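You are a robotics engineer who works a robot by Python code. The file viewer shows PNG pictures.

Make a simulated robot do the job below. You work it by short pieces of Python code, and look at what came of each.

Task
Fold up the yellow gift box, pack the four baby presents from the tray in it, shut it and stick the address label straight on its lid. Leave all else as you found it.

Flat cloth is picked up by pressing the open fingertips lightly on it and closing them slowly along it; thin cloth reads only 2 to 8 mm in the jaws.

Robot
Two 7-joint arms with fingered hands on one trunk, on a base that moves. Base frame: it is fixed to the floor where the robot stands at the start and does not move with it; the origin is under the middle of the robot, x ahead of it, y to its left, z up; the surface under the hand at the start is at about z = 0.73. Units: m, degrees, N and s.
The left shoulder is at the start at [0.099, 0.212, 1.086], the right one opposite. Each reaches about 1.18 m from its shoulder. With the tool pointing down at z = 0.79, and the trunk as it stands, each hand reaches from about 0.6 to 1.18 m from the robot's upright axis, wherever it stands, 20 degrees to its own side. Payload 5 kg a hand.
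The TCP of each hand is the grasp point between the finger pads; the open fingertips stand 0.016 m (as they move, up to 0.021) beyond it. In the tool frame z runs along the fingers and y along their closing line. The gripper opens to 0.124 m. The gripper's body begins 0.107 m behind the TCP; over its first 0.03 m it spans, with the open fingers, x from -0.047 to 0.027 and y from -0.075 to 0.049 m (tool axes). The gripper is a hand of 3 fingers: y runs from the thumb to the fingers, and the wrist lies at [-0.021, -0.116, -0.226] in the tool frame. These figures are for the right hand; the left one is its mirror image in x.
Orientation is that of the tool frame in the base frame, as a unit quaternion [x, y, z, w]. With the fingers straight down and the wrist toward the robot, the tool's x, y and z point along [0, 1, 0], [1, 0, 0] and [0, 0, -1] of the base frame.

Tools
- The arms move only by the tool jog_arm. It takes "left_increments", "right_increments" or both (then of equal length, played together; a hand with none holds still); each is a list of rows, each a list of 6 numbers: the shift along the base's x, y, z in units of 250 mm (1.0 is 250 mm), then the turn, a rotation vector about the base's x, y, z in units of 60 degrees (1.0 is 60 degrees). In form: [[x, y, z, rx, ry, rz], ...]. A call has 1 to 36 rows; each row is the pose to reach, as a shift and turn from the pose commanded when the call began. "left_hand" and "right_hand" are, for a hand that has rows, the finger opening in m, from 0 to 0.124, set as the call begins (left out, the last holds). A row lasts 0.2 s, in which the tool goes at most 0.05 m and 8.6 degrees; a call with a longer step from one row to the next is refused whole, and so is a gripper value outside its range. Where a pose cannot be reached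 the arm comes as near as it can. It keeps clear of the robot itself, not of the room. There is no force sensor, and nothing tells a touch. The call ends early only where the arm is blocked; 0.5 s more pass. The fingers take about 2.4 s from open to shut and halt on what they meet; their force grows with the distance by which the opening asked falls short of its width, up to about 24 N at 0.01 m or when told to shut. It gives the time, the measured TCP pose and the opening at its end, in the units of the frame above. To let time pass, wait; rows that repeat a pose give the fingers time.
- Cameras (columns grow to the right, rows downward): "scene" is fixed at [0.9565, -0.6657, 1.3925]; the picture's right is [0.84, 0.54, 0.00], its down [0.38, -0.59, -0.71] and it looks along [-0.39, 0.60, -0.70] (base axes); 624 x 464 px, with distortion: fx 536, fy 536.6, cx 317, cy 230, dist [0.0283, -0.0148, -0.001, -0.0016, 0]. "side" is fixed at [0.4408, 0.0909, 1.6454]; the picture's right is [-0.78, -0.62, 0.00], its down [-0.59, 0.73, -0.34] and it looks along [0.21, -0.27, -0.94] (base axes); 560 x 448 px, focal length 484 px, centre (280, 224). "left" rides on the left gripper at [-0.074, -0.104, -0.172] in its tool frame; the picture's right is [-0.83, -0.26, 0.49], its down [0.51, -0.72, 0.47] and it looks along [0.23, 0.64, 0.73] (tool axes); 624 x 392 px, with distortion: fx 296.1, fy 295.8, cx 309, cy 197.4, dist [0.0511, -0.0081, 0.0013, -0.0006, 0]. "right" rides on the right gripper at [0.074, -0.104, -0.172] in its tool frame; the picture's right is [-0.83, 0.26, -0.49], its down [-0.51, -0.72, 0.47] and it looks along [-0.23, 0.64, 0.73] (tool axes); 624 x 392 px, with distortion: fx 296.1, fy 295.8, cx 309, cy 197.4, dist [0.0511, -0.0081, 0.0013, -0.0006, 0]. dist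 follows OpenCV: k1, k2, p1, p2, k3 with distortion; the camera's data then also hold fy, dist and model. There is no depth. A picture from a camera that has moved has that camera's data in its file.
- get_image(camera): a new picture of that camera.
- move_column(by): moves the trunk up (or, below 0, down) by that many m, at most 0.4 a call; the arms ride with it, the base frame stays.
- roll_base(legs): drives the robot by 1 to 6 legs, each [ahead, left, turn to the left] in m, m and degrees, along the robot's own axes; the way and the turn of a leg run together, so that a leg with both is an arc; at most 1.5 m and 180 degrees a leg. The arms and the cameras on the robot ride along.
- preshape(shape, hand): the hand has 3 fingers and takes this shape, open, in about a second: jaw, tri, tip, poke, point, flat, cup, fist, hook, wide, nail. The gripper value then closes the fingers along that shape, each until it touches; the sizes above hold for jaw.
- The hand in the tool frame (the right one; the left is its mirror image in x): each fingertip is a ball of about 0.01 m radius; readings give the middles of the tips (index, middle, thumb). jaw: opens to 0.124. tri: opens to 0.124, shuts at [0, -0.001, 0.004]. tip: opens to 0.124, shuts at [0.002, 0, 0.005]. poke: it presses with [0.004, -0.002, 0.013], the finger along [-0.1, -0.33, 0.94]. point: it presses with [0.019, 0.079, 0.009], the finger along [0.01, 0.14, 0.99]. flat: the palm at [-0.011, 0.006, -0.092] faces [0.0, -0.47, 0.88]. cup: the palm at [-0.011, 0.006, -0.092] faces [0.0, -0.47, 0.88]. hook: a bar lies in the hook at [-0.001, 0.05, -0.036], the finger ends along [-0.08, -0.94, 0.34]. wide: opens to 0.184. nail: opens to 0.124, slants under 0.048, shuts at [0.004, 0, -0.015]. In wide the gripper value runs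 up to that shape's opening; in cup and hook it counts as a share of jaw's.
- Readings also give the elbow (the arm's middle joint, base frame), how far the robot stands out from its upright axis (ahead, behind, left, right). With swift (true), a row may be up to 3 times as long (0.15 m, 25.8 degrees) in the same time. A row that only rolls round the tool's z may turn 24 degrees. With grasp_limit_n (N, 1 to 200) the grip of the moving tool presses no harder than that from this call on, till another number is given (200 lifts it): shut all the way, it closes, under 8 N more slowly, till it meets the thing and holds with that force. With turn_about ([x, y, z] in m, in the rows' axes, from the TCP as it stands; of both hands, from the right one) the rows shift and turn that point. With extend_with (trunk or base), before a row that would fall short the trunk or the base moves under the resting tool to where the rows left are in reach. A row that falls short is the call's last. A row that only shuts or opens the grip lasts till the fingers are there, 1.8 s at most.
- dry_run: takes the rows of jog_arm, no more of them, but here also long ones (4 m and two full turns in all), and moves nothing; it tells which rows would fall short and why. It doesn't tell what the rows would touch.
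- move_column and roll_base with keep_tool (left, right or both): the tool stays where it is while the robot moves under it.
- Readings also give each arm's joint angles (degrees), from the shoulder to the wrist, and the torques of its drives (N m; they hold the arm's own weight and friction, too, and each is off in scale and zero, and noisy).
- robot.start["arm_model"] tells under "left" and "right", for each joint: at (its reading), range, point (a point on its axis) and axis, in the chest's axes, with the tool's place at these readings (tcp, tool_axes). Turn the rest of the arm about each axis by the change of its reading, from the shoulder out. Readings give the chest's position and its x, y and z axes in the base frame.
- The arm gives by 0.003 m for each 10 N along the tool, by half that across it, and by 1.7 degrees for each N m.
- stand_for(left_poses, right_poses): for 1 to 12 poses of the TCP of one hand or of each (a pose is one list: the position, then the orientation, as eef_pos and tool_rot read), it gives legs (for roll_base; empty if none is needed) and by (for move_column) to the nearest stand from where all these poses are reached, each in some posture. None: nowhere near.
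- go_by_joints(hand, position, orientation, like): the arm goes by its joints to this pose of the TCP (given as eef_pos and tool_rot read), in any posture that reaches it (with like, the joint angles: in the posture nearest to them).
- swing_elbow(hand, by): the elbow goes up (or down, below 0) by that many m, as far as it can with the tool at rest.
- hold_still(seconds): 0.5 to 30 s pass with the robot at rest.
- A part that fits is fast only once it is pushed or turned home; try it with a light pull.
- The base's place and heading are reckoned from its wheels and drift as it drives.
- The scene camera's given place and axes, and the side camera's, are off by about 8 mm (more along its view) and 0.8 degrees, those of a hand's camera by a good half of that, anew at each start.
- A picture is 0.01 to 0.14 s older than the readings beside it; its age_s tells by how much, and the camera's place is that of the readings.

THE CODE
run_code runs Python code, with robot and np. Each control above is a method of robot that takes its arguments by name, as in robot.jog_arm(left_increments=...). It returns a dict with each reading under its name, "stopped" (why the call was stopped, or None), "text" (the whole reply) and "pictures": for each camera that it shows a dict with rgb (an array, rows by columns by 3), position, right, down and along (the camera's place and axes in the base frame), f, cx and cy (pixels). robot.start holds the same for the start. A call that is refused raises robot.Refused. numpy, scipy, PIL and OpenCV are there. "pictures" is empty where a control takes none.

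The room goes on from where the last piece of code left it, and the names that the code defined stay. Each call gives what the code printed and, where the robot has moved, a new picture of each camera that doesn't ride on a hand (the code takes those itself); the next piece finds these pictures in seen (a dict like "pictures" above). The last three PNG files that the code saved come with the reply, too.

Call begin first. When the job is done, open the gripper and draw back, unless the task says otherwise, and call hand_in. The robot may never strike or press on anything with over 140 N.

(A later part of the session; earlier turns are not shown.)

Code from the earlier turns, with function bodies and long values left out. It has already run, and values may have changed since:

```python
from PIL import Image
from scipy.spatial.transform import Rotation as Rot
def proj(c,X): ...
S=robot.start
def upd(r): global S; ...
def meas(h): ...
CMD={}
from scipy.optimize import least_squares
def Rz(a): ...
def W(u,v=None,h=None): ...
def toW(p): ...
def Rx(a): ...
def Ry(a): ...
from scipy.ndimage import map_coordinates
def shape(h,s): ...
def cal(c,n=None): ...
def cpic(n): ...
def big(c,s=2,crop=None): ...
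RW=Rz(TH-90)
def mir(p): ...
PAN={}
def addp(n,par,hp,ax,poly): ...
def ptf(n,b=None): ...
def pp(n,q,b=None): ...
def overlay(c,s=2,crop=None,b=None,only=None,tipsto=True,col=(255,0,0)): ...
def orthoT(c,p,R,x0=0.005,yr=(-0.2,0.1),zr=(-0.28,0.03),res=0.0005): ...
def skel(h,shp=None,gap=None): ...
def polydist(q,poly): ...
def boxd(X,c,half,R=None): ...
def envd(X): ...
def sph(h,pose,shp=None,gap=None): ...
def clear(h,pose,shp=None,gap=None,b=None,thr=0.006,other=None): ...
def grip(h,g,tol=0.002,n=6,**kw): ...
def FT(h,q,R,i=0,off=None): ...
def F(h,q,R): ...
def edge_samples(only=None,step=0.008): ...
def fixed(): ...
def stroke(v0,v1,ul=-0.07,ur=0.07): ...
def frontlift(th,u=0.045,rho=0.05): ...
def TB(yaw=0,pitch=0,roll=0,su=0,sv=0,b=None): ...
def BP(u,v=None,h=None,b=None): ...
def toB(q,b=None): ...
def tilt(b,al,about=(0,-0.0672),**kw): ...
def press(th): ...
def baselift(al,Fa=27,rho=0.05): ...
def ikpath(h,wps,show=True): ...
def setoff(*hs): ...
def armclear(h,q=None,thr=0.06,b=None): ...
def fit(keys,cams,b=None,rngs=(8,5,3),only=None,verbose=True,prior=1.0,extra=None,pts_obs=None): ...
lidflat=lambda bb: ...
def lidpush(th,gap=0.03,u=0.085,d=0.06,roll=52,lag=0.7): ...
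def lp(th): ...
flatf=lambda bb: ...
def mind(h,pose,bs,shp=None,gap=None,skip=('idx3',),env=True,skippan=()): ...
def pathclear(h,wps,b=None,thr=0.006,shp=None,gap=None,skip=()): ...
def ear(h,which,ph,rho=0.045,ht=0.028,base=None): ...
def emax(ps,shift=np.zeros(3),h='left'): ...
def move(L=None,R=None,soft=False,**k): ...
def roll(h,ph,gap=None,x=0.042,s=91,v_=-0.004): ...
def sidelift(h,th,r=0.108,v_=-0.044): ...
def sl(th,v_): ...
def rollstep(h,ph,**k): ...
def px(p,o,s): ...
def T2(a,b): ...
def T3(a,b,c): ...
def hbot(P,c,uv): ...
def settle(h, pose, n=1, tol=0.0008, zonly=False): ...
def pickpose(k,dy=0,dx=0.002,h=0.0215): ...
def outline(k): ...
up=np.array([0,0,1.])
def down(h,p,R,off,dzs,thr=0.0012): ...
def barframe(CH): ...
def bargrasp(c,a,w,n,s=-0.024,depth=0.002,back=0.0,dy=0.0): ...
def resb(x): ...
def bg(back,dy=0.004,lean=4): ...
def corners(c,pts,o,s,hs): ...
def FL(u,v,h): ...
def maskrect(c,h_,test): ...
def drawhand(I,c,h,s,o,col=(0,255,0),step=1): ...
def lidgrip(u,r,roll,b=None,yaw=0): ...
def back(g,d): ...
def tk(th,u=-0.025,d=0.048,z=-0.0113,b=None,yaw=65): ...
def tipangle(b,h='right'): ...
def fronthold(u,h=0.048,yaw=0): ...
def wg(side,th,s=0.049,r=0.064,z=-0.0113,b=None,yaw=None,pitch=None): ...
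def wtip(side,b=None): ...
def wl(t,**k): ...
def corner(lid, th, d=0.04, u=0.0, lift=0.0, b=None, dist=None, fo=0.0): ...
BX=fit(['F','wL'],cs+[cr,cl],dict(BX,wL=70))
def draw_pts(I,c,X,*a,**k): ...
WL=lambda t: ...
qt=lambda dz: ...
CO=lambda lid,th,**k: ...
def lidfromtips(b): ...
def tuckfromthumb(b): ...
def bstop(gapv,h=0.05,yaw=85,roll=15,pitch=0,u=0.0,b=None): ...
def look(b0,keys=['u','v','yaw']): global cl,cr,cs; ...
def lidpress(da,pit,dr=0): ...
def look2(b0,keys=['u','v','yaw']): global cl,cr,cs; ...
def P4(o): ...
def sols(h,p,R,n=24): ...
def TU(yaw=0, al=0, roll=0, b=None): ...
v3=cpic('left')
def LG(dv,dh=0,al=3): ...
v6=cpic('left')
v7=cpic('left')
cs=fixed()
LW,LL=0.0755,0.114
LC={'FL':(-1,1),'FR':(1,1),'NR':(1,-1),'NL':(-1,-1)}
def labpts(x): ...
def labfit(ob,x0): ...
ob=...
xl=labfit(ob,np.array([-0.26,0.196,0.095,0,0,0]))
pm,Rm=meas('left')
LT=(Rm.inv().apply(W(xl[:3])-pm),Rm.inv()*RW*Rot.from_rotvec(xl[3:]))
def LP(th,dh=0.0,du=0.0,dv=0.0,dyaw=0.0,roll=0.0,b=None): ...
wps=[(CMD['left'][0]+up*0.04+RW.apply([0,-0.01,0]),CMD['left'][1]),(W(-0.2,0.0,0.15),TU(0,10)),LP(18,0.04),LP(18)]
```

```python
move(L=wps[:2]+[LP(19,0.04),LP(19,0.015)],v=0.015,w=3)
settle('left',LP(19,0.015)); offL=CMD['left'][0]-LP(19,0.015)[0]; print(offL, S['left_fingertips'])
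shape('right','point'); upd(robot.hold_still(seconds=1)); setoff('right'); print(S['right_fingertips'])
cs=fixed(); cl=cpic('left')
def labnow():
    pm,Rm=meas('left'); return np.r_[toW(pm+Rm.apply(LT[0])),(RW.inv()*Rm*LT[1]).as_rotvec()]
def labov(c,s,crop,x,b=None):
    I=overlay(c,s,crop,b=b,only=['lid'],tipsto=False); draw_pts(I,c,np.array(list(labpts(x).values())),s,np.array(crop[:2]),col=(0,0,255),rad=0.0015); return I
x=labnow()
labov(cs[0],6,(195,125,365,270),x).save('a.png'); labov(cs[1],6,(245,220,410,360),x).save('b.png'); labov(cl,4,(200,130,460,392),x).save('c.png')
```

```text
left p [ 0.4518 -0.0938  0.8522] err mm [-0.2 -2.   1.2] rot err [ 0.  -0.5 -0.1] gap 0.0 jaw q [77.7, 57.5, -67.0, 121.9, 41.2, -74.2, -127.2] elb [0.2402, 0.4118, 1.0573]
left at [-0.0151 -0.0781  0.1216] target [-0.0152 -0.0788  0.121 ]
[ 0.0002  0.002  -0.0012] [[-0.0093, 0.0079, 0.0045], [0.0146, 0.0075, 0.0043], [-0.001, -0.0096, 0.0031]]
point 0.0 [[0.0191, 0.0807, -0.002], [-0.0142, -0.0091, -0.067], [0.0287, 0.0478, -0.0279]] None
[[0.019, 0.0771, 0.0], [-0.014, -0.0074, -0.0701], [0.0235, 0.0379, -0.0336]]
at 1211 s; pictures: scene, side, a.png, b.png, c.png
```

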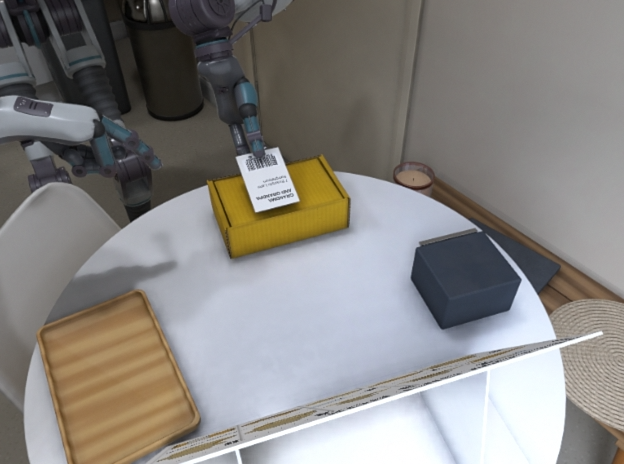

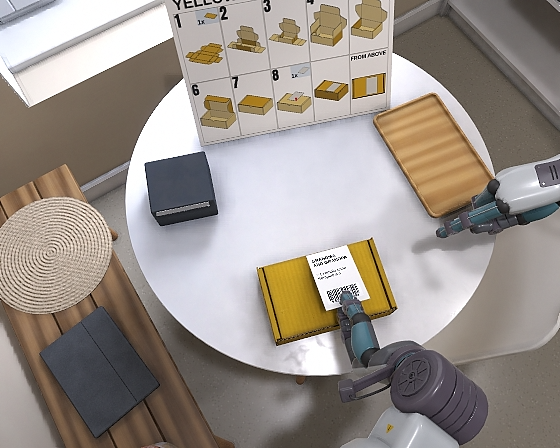

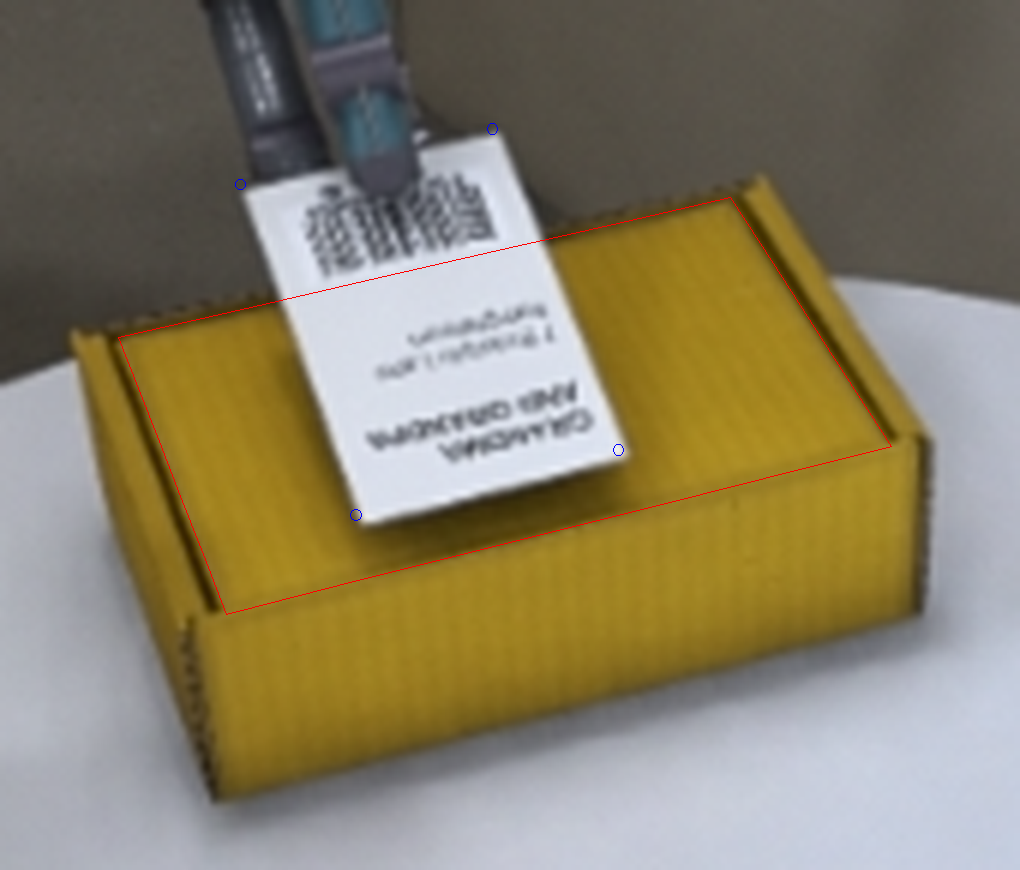

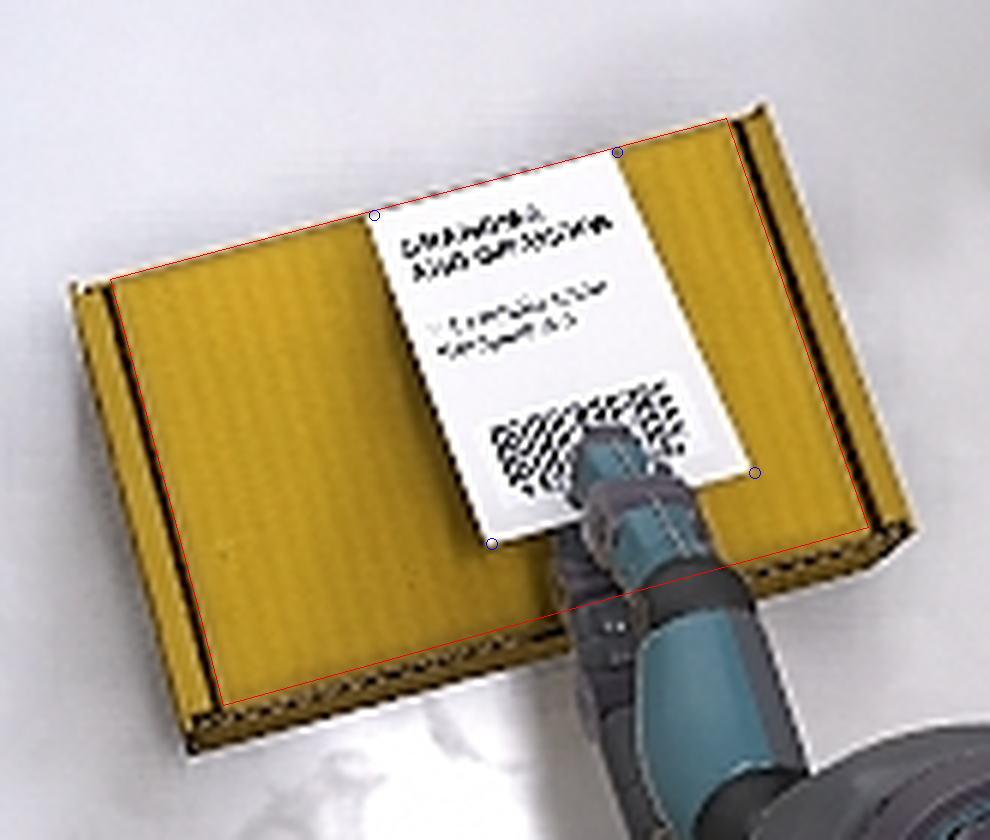

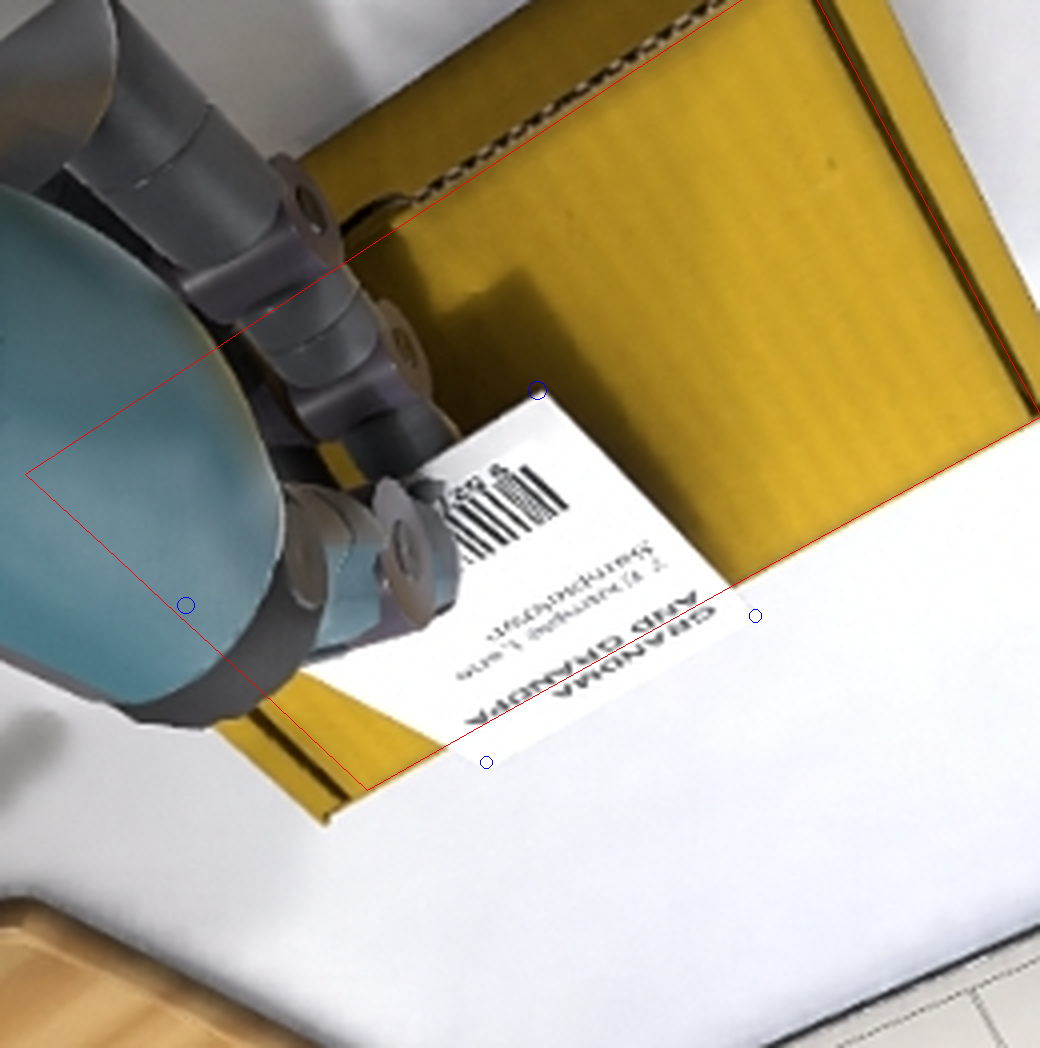

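```python
upd(robot.hold_still(seconds=1)); print(S['right_fingertips']); setoff('right')
Rr_=TB(80,8)
RP=lambda u,v,h: F('right',BP(u,v,h),Rr_)
wpsR=[RP(0.14,0.07,0.16),RP(0.05,0.06,0.135)]
print(pathclear('right',wpsR,thr=0.02)); ikpath('right',wpsR+[RP(0.02,0.053,0.085),RP(0.0,-0.045,0.08),RP(-0.01,0.05,0.08)])
print(clear('right',RP(0.02,0.053,0.085),thr=0.03,other=(LP(19),)))
move(R=wpsR,v=0.02)
print(S['right_fingertips'])
cs=fixed(); cl=cpic('left'); cr=cpic('right')
x=labnow()
labov(cs[0],6,(195,125,365,270),x).save('a.png'); labov(cs[1],6,(245,220,410,360),x).save('b.png'); labov(cr,4,(130,100,400,370),x).save('c.png')
```

```text
[[0.019, 0.0771, 0.0], [-0.014, -0.0074, -0.0701], [0.0235, 0.0379, -0.0336]]
{}
   [ 113.   34. -100.   87.  107.  -35.  -29.] 0.0 0.0 [ 0.7  -0.16  0.46] {}
   [ 112.   24. -102.   82.  104.  -32.  -23.] 0.0 0.0 [ 0.63 -0.14  0.45] {}
   [ 109.   20. -104.   78.  102.  -29.  -23.] 0.0 0.0 [ 0.59 -0.14  0.42] {}
   [ 107.   22. -103.   92.   76.  -28.    4.] 0.0 0.0 [ 0.61 -0.14  0.41] {}
   [103.  18. -94.  75.  93. -34. -20.] 0.0 0.0 [ 0.57 -0.15  0.38] {}
{'B': ('idx3', 9.2), 'lid': ('idx3', 4.6)}
right p [ 0.4777 -0.2441  0.8553] err mm [ 0.8 -0.8  1. ] rot err [-0.3 -0.   0.1] gap 0.0 point q [112.4, 24.0, -102.3, 81.5, 103.7, -31.9, -23.4] elb [0.0118, -0.5567, 1.1815]
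[[0.019, 0.0771, 0.0], [-0.014, -0.0074, -0.0701], [0.0235, 0.0379, -0.0336]]
at 1214 s; pictures: scene, side, a.png, b.png, c.png
```

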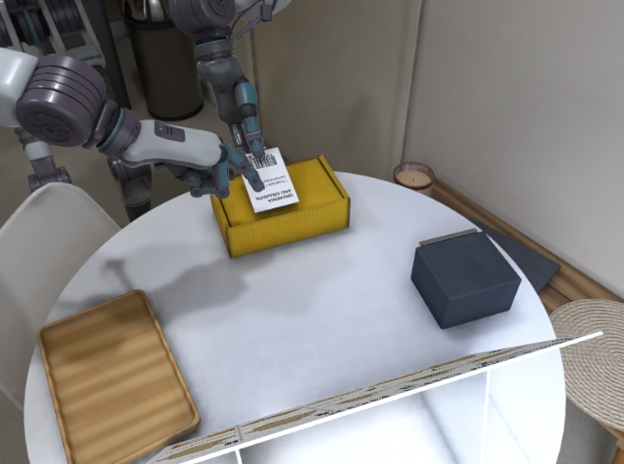

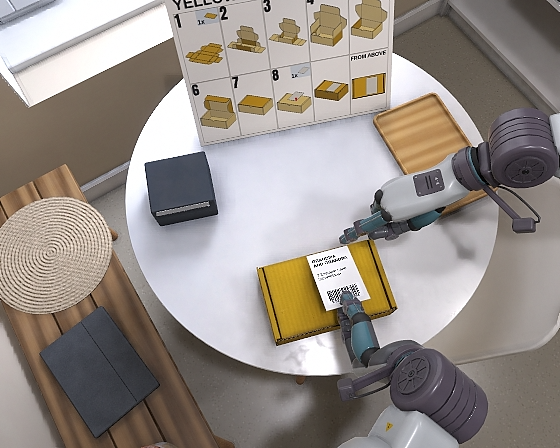

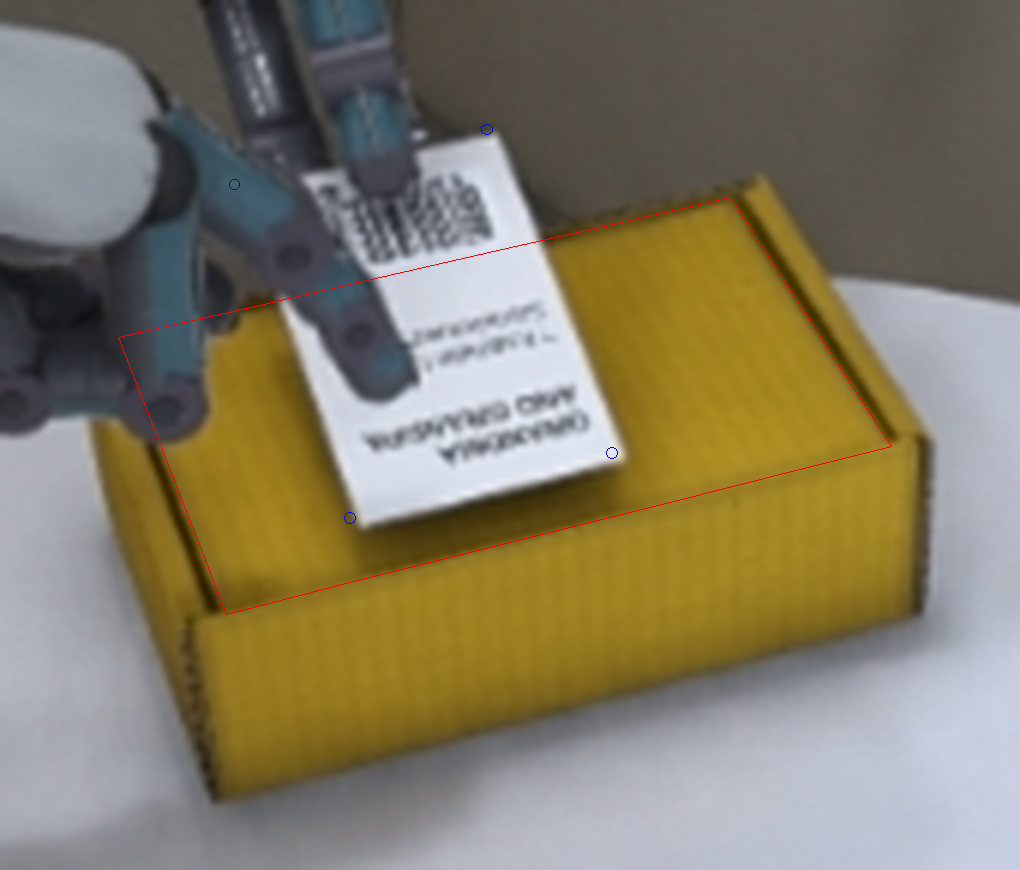

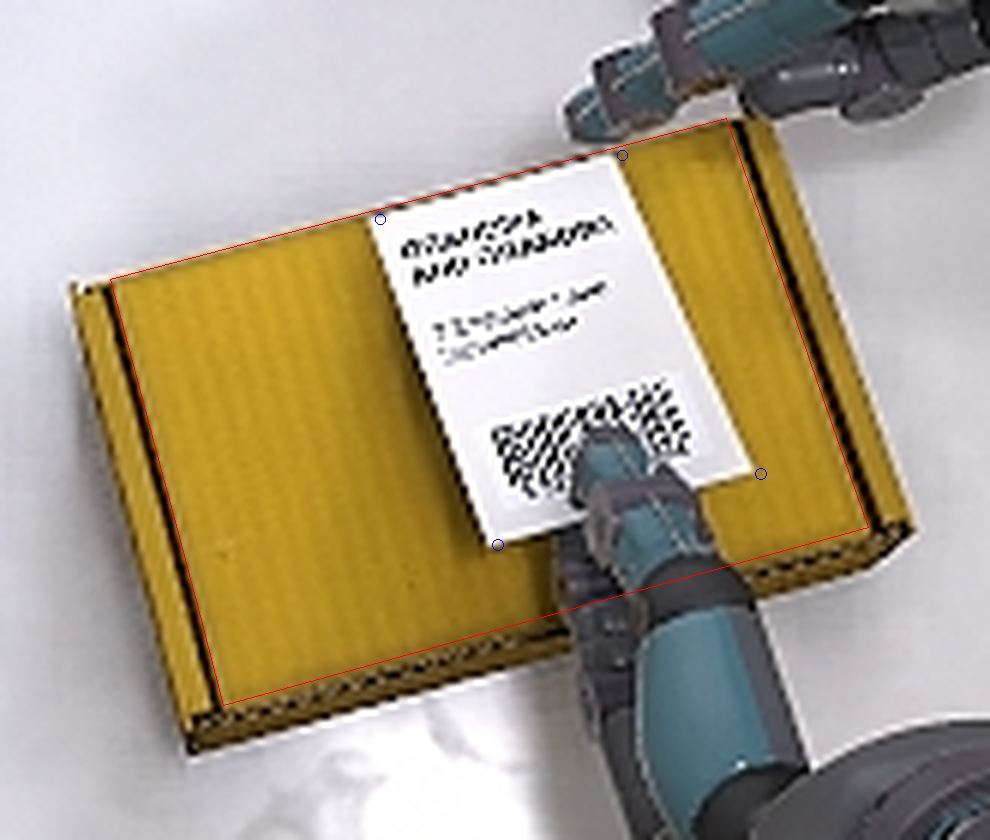

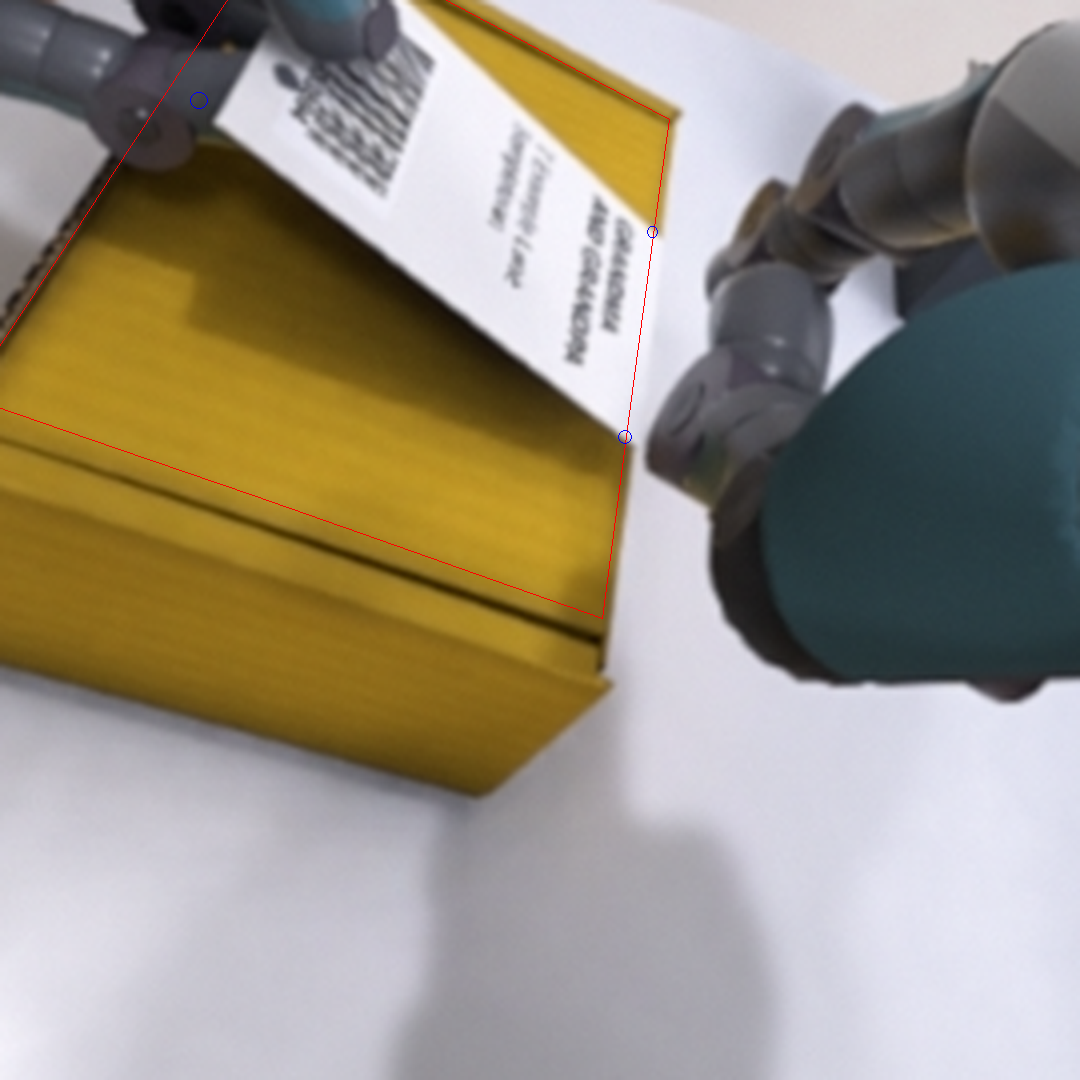

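```python
def labedges(cams,x,fix=None,rng=(3,2),skipb=()):
    # white label against yellow/dark: edge points from the blue channel
    HS=[sph(h,meas(h)) for h in('left','right')];HX=W(np.vstack([s[1] for s in HS]));HR=np.concatenate([s[2] for s in HS])
    names=['FL','FR','NR','NL'];ts=np.linspace(0.06,0.94,23)
    def samples(x):
        P=labpts(x);return np.array([P[a]+(P[b_]-P[a])*t for a,b_ in zip(names,names[1:]+names[:1]) for t in ts])
    for rg in rng:
        Q=samples(x);cen=x[:3];obs=[]
        for c in cams:
            Bc=c['rgb'][:,:,2].astype(float);X=W(Q);uv=proj(c,X);ob=[]
            D=X-c['position'];Ln=np.linalg.norm(D,axis=1);D/=Ln[:,None];E=HX-c['position'];tt=D@E.T
            dd=np.sqrt(np.maximum((E*E).sum(1)[None]-tt*tt,0));occ=((dd<HR+0.006)&(tt>0.03)&(tt<Ln[:,None]+0.03)).any(1)
            uc=proj(c,W(cen))[0]
            for k in range(len(Q)):
                if occ[k]: continue
                e=k//len(ts);t=uv[e*len(ts)+len(ts)-1]-uv[e*len(ts)];n=np.array([t[1],-t[0]]);n/=np.linalg.norm(n)
                if n@(uv[k]-uc)<0:n=-n
                ds=np.arange(-rg,rg+0.01,0.25);q=uv[k]+n*ds[:,None]
                if q.min()<1 or q[:,0].max()>Bc.shape[1]-2 or q[:,1].max()>Bc.shape[0]-2: continue
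                y=map_coordinates(Bc,q.T[::-1],order=1);hi=y[:4].mean();lo=y[-4:].mean()
                if hi-lo<70: continue
                th=(hi+lo)/2;j=np.where(y<th)[0][0]
                if j==0: continue
                f=(y[j-1]-th)/(y[j-1]-y[j]);ob.append((k,*(q[j-1]*(1-f)+q[j]*f),*n))
            obs.append(np.array(ob).reshape(-1,5))
        def res(z):
            xx=z[:6]; X=W(samples(xx));r=[((proj(c,X[o[:,0].astype(int)])-o[:,1:3])*o[:,3:]).sum(1)+z[6+i] for i,(c,o) in enumerate(zip(cams,obs)) if len(o)]
            r.append(z[6:]*0.5)
            if fix: r.append(fix(xx))
            return np.concatenate(r)
        o=least_squares(res,np.r_[x,np.zeros(len(cams))],loss='cauchy',f_scale=0.7,x_scale=np.r_[[0.001]*3,[0.01]*3,np.ones(len(cams))]);x=o.x[:6]
    print([len(a) for a in obs],'med',np.median(np.abs(o.fun)).round(2),o.x[6:].round(2))
    return x
def labrep(x,b=None):
    b=b or BX;P={k:toB(v,b) for k,v in labpts(x).items()}
    Rl_=Rz(-b['yaw'])*Rot.from_rotvec(x[3:]); print('centre',toB(x[:3],b).round(4),'yaw,tilt,roll',Rl_.as_euler('ZXY',degrees=True).round(2)); print({k:v.round(4).tolist() for k,v in P.items()})
ob=[(cs[0],k,px(p_,(195,125),6)) for k,p_ in (('NL',(497,133)),('FL',(624,461)),('FR',(361,528)))]+[(cs[1],k,px(p_,(245,220),6)) for k,p_ in (('FL',(370,219)),('FR',(615,154)),('NR',(753,473)),('NL',(489,547)))]
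labrep(labnow())
x1=labfit(ob,labnow()); labrep(x1)
x2=labedges(cs,x1); labrep(x2)
b=fit(['u','v','yaw'],cs,only=[n for n in PAN if n not in('tuck','wL','wR')])
```

```text
centre [0.0217 0.0051 0.1059] yaw,tilt,roll [  0.03 -19.21   0.04]
{'FL': [-0.0161, 0.059, 0.0872], 'FR': [0.0594, 0.059, 0.0871], 'NR': [0.0594, -0.0487, 0.1246], 'NL': [-0.0161, -0.0487, 0.1247]}
res [-0.3  0.5 -0.3 -0.3 -0.1 -0.4  0.1  0.1 -0.5  0.4 -0.3 -0.1 -0.  -0.5]
centre [0.0194 0.0065 0.1037] yaw,tilt,roll [  0.23 -19.38   0.34]
{'FL': [-0.0186, 0.0602, 0.085], 'FR': [0.0569, 0.0603, 0.0846], 'NR': [0.0574, -0.0472, 0.1224], 'NL': [-0.0181, -0.0474, 0.1228]}
[59, 73] med 0.07 [0.39 0.28]
centre [0.0192 0.0063 0.104 ] yaw,tilt,roll [  0.45 -19.54  -0.28]
{'FL': [-0.019, 0.0597, 0.0848], 'FR': [0.0565, 0.0604, 0.0851], 'NR': [0.0574, -0.047, 0.1233], 'NL': [-0.0181, -0.0477, 0.1229]}
{'u': -0.0366, 'v': -0.037, 'yaw': 2.6} [129, 135] med 0.25
at 1214 s; pictures: none, as the robot has not moved
```

```python
pm,Rm=CMD['left']
LTc=(Rm.inv().apply(W(x2[:3])-pm),Rm.inv()*RW*Rot.from_rotvec(x2[3:]))   # label against the commanded pose
LT=LTc
def labcmd():
    pm,Rm=CMD['left']; return np.r_[toW(pm+Rm.apply(LT[0])),(RW.inv()*Rm*LT[1]).as_rotvec()]
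move(L=[LP(19.5,0.004,dv=0.0005)],v=0.003,hold=2)
cs=fixed(); cl=cpic('left'); cr=cpic('right')
x=labedges(cs,labcmd()); labrep(x)
cl_free=cl
labov(cs[0],6,(195,125,365,270),x).save('a.png'); labov(cs[1],6,(245,220,410,360),x).save('b.png'); labov(cr,4,(100,60,400,300),x).save('c.png')
```

```text
left p [ 0.4512 -0.093   0.8423] err mm [-0.3 -3.3  1.4] rot err [ 0.1 -0.1 -0. ] gap 0.0 jaw q [78.2, 57.8, -68.9, 121.3, 40.9, -72.9, -127.3] elb [0.2414, 0.4143, 1.0581]
[62, 74] med 0.06 [0.39 0.29]
centre [0.0194 0.0068 0.0954] yaw,tilt,roll [  0.14 -19.11   0.26]
{'FL': [-0.0184, 0.0606, 0.0769], 'FR': [0.0571, 0.0607, 0.0766], 'NR': [0.0573, -0.047, 0.1139], 'NL': [-0.0182, -0.0471, 0.1143]}
at 1215 s; pictures: scene, side, a.png, b.png, c.png
```

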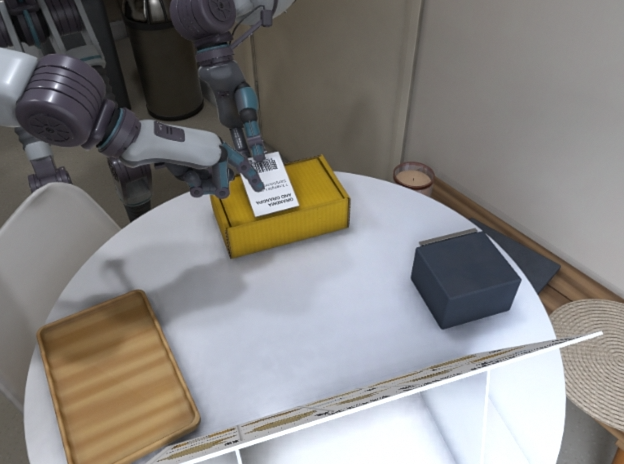

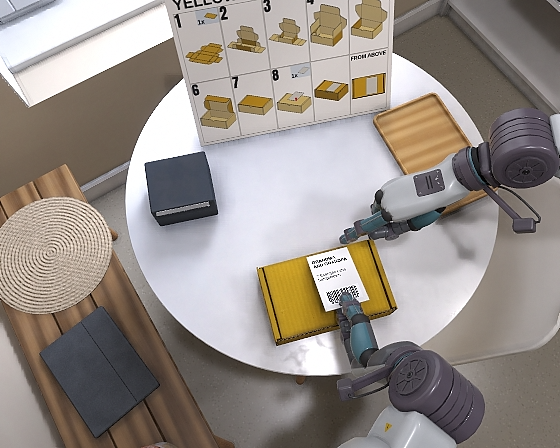

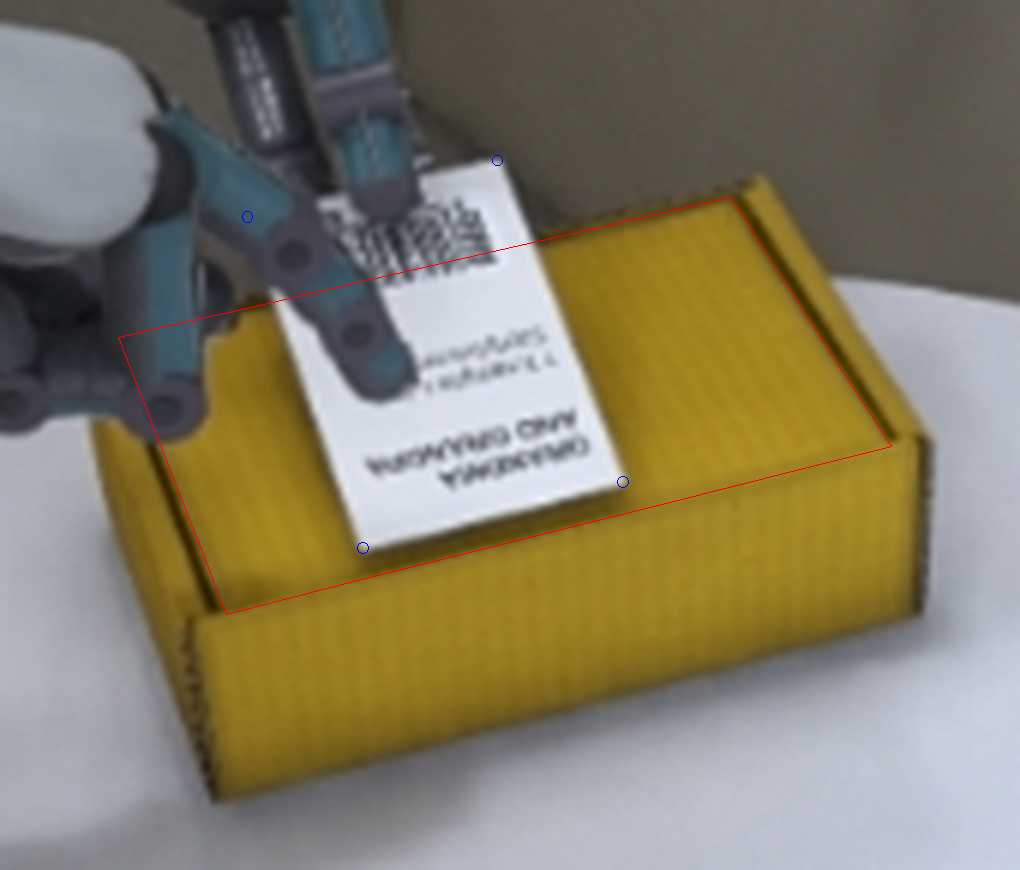

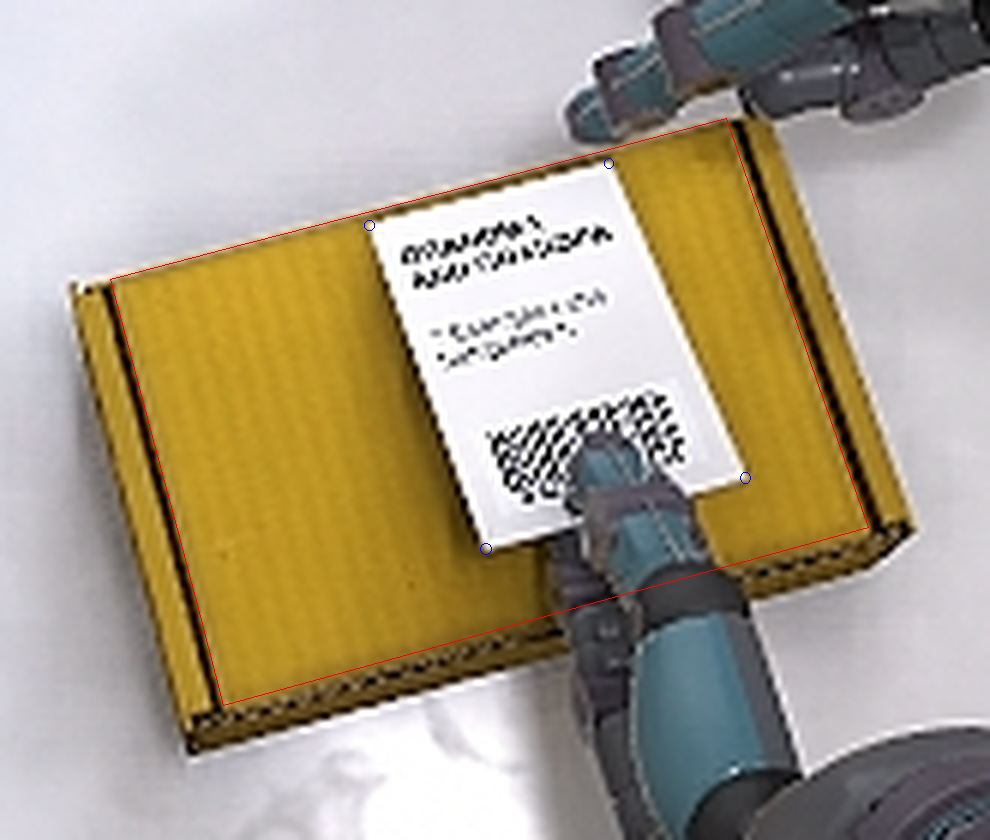

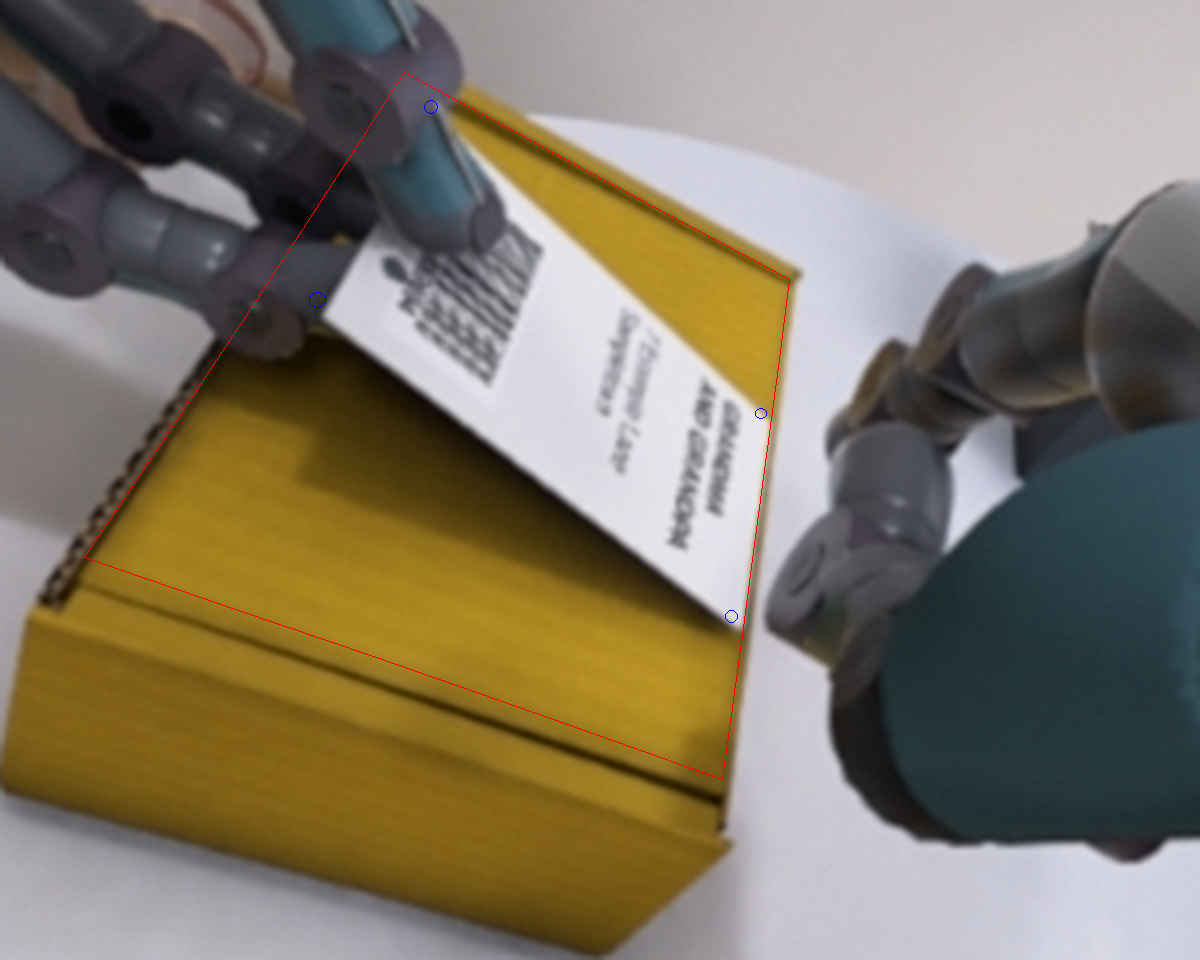

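```python
move(L=[LP(19.5,0.003,dv=-0.0015),LP(19.5,-0.0008,dv=-0.0015)],v=0.002,hold=2)
cs=fixed(); cl=cpic('left'); cr=cpic('right')
x=labedges(cs,labcmd()); labrep(x); labrep(labcmd())
print(clear('left',meas('left'),thr=0.015,gap=0.0))
Image.fromarray(np.hstack([np.array(big(cl_free,4,(250,200,450,350))),np.array(big(cl,4,(250,200,450,350)))])).save('a.png')
labov(cs[1],6,(245,220,410,360),x).save('b.png'); big(cr,4,(100,60,400,300)).save('c.png')
```

```text
left p [ 0.4498 -0.091   0.8391] err mm [-0.1 -2.4  3. ] rot err [ 0.2 -0.1  0. ] gap 0.0 jaw q [77.8, 58.0, -69.0, 121.4, 40.5, -72.6, -127.1] elb [0.2392, 0.4154, 1.0598]
[63, 74] med 0.06 [0.38 0.27]
centre [0.0192 0.0035 0.0916] yaw,tilt,roll [  0.13 -18.99   0.21]
{'FL': [-0.0187, 0.0574, 0.0731], 'FR': [0.0568, 0.0574, 0.0729], 'NR': [0.057, -0.0504, 0.11], 'NL': [-0.0185, -0.0504, 0.1102]}
centre [0.02   0.0038 0.0904] yaw,tilt,roll [ -0.  -19.5   0. ]
{'FL': [-0.0177, 0.0575, 0.0714], 'FR': [0.0578, 0.0575, 0.0714], 'NR': [0.0578, -0.05, 0.1095], 'NL': [-0.0177, -0.05, 0.1095]}
{'F': ('mid2', 10.2), 'lid': ('mid2', 11.0), 'tuck': ('mid2', 11.0)}
at 1217 s; pictures: scene, side, a.png, b.png, c.png
```

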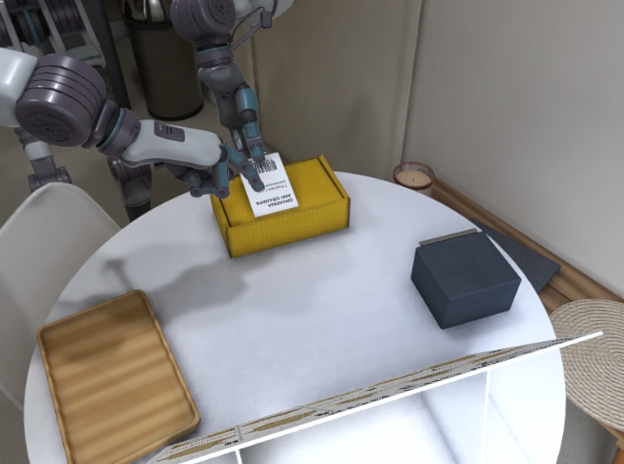

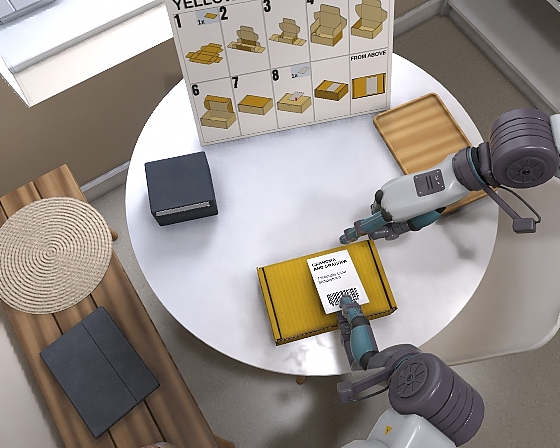

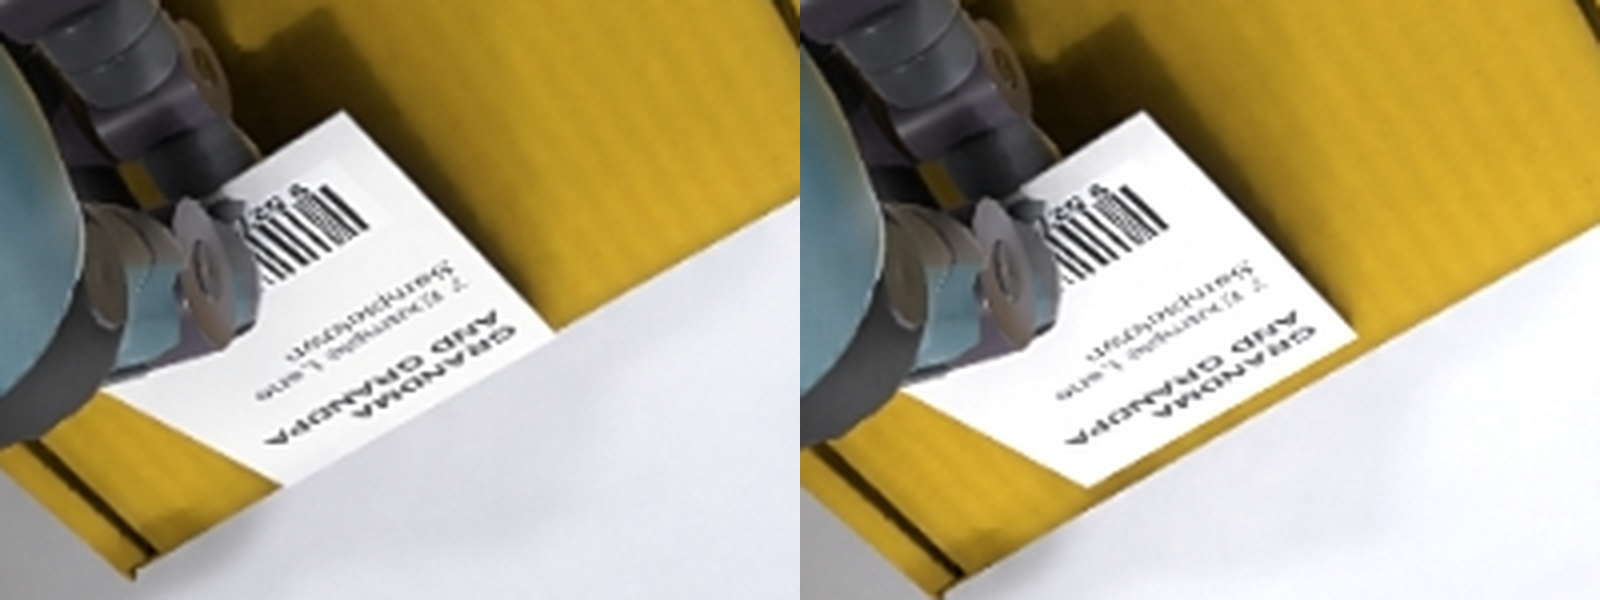

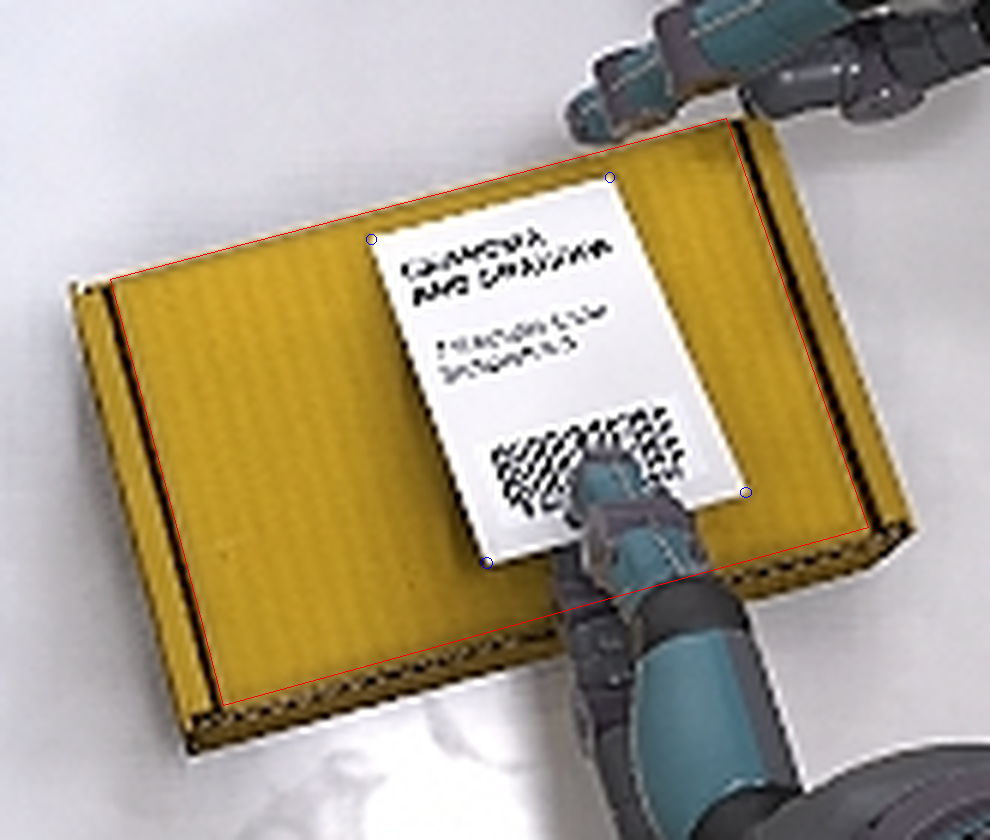

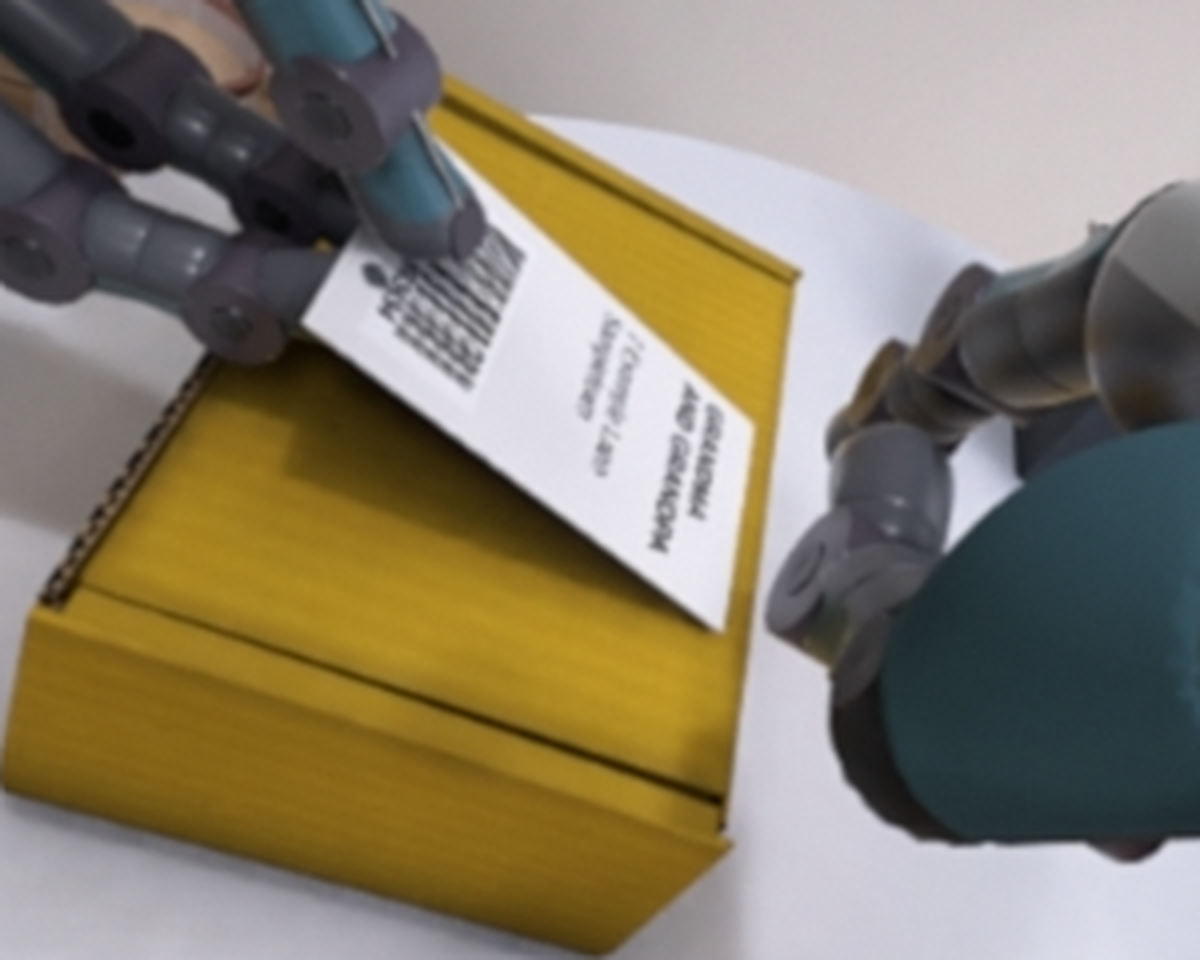

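```python
move(L=[LP(19.5,-0.0043,dv=-0.0015)],v=0.002,hold=2)
cs=fixed(); cl=cpic('left'); cr=cpic('right')
x=labedges(cs,x); labrep(x)
print(clear('left',meas('left'),thr=0.015,gap=0.0),S['left_fingertips'])
Image.fromarray(np.hstack([np.array(big(cl_free,4,(250,200,450,350))),np.array(big(cl,4,(250,200,450,350)))])).save('a.png')
big(cr,4,(100,60,400,300)).save('c.png')
```

```text
left p [ 0.4497 -0.0916  0.8349] err mm [-0.2 -3.   2.3] rot err [ 0.2 -0.2 -0.1] gap 0.0 jaw q [77.5, 57.8, -69.2, 121.2, 40.1, -72.4, -127.0] elb [0.2355, 0.4159, 1.0588]
[64, 74] med 0.06 [0.37 0.29]
centre [0.0197 0.0041 0.089 ] yaw,tilt,roll [  0.27 -17.45   0.25]
{'FL': [-0.0183, 0.0584, 0.0721], 'FR': [0.0572, 0.0586, 0.0718], 'NR': [0.0577, -0.0501, 0.106], 'NL': [-0.0178, -0.0504, 0.1063]}
{'F': ('mid2', 6.3), 'lid': ('mid2', 6.8), 'tuck': ('mid2', 6.8)} [[-0.0093, 0.0079, 0.0045], [0.0146, 0.0075, 0.0043], [-0.001, -0.0096, 0.0031]]
at 1218 s; pictures: scene, side, a.png, c.png
```

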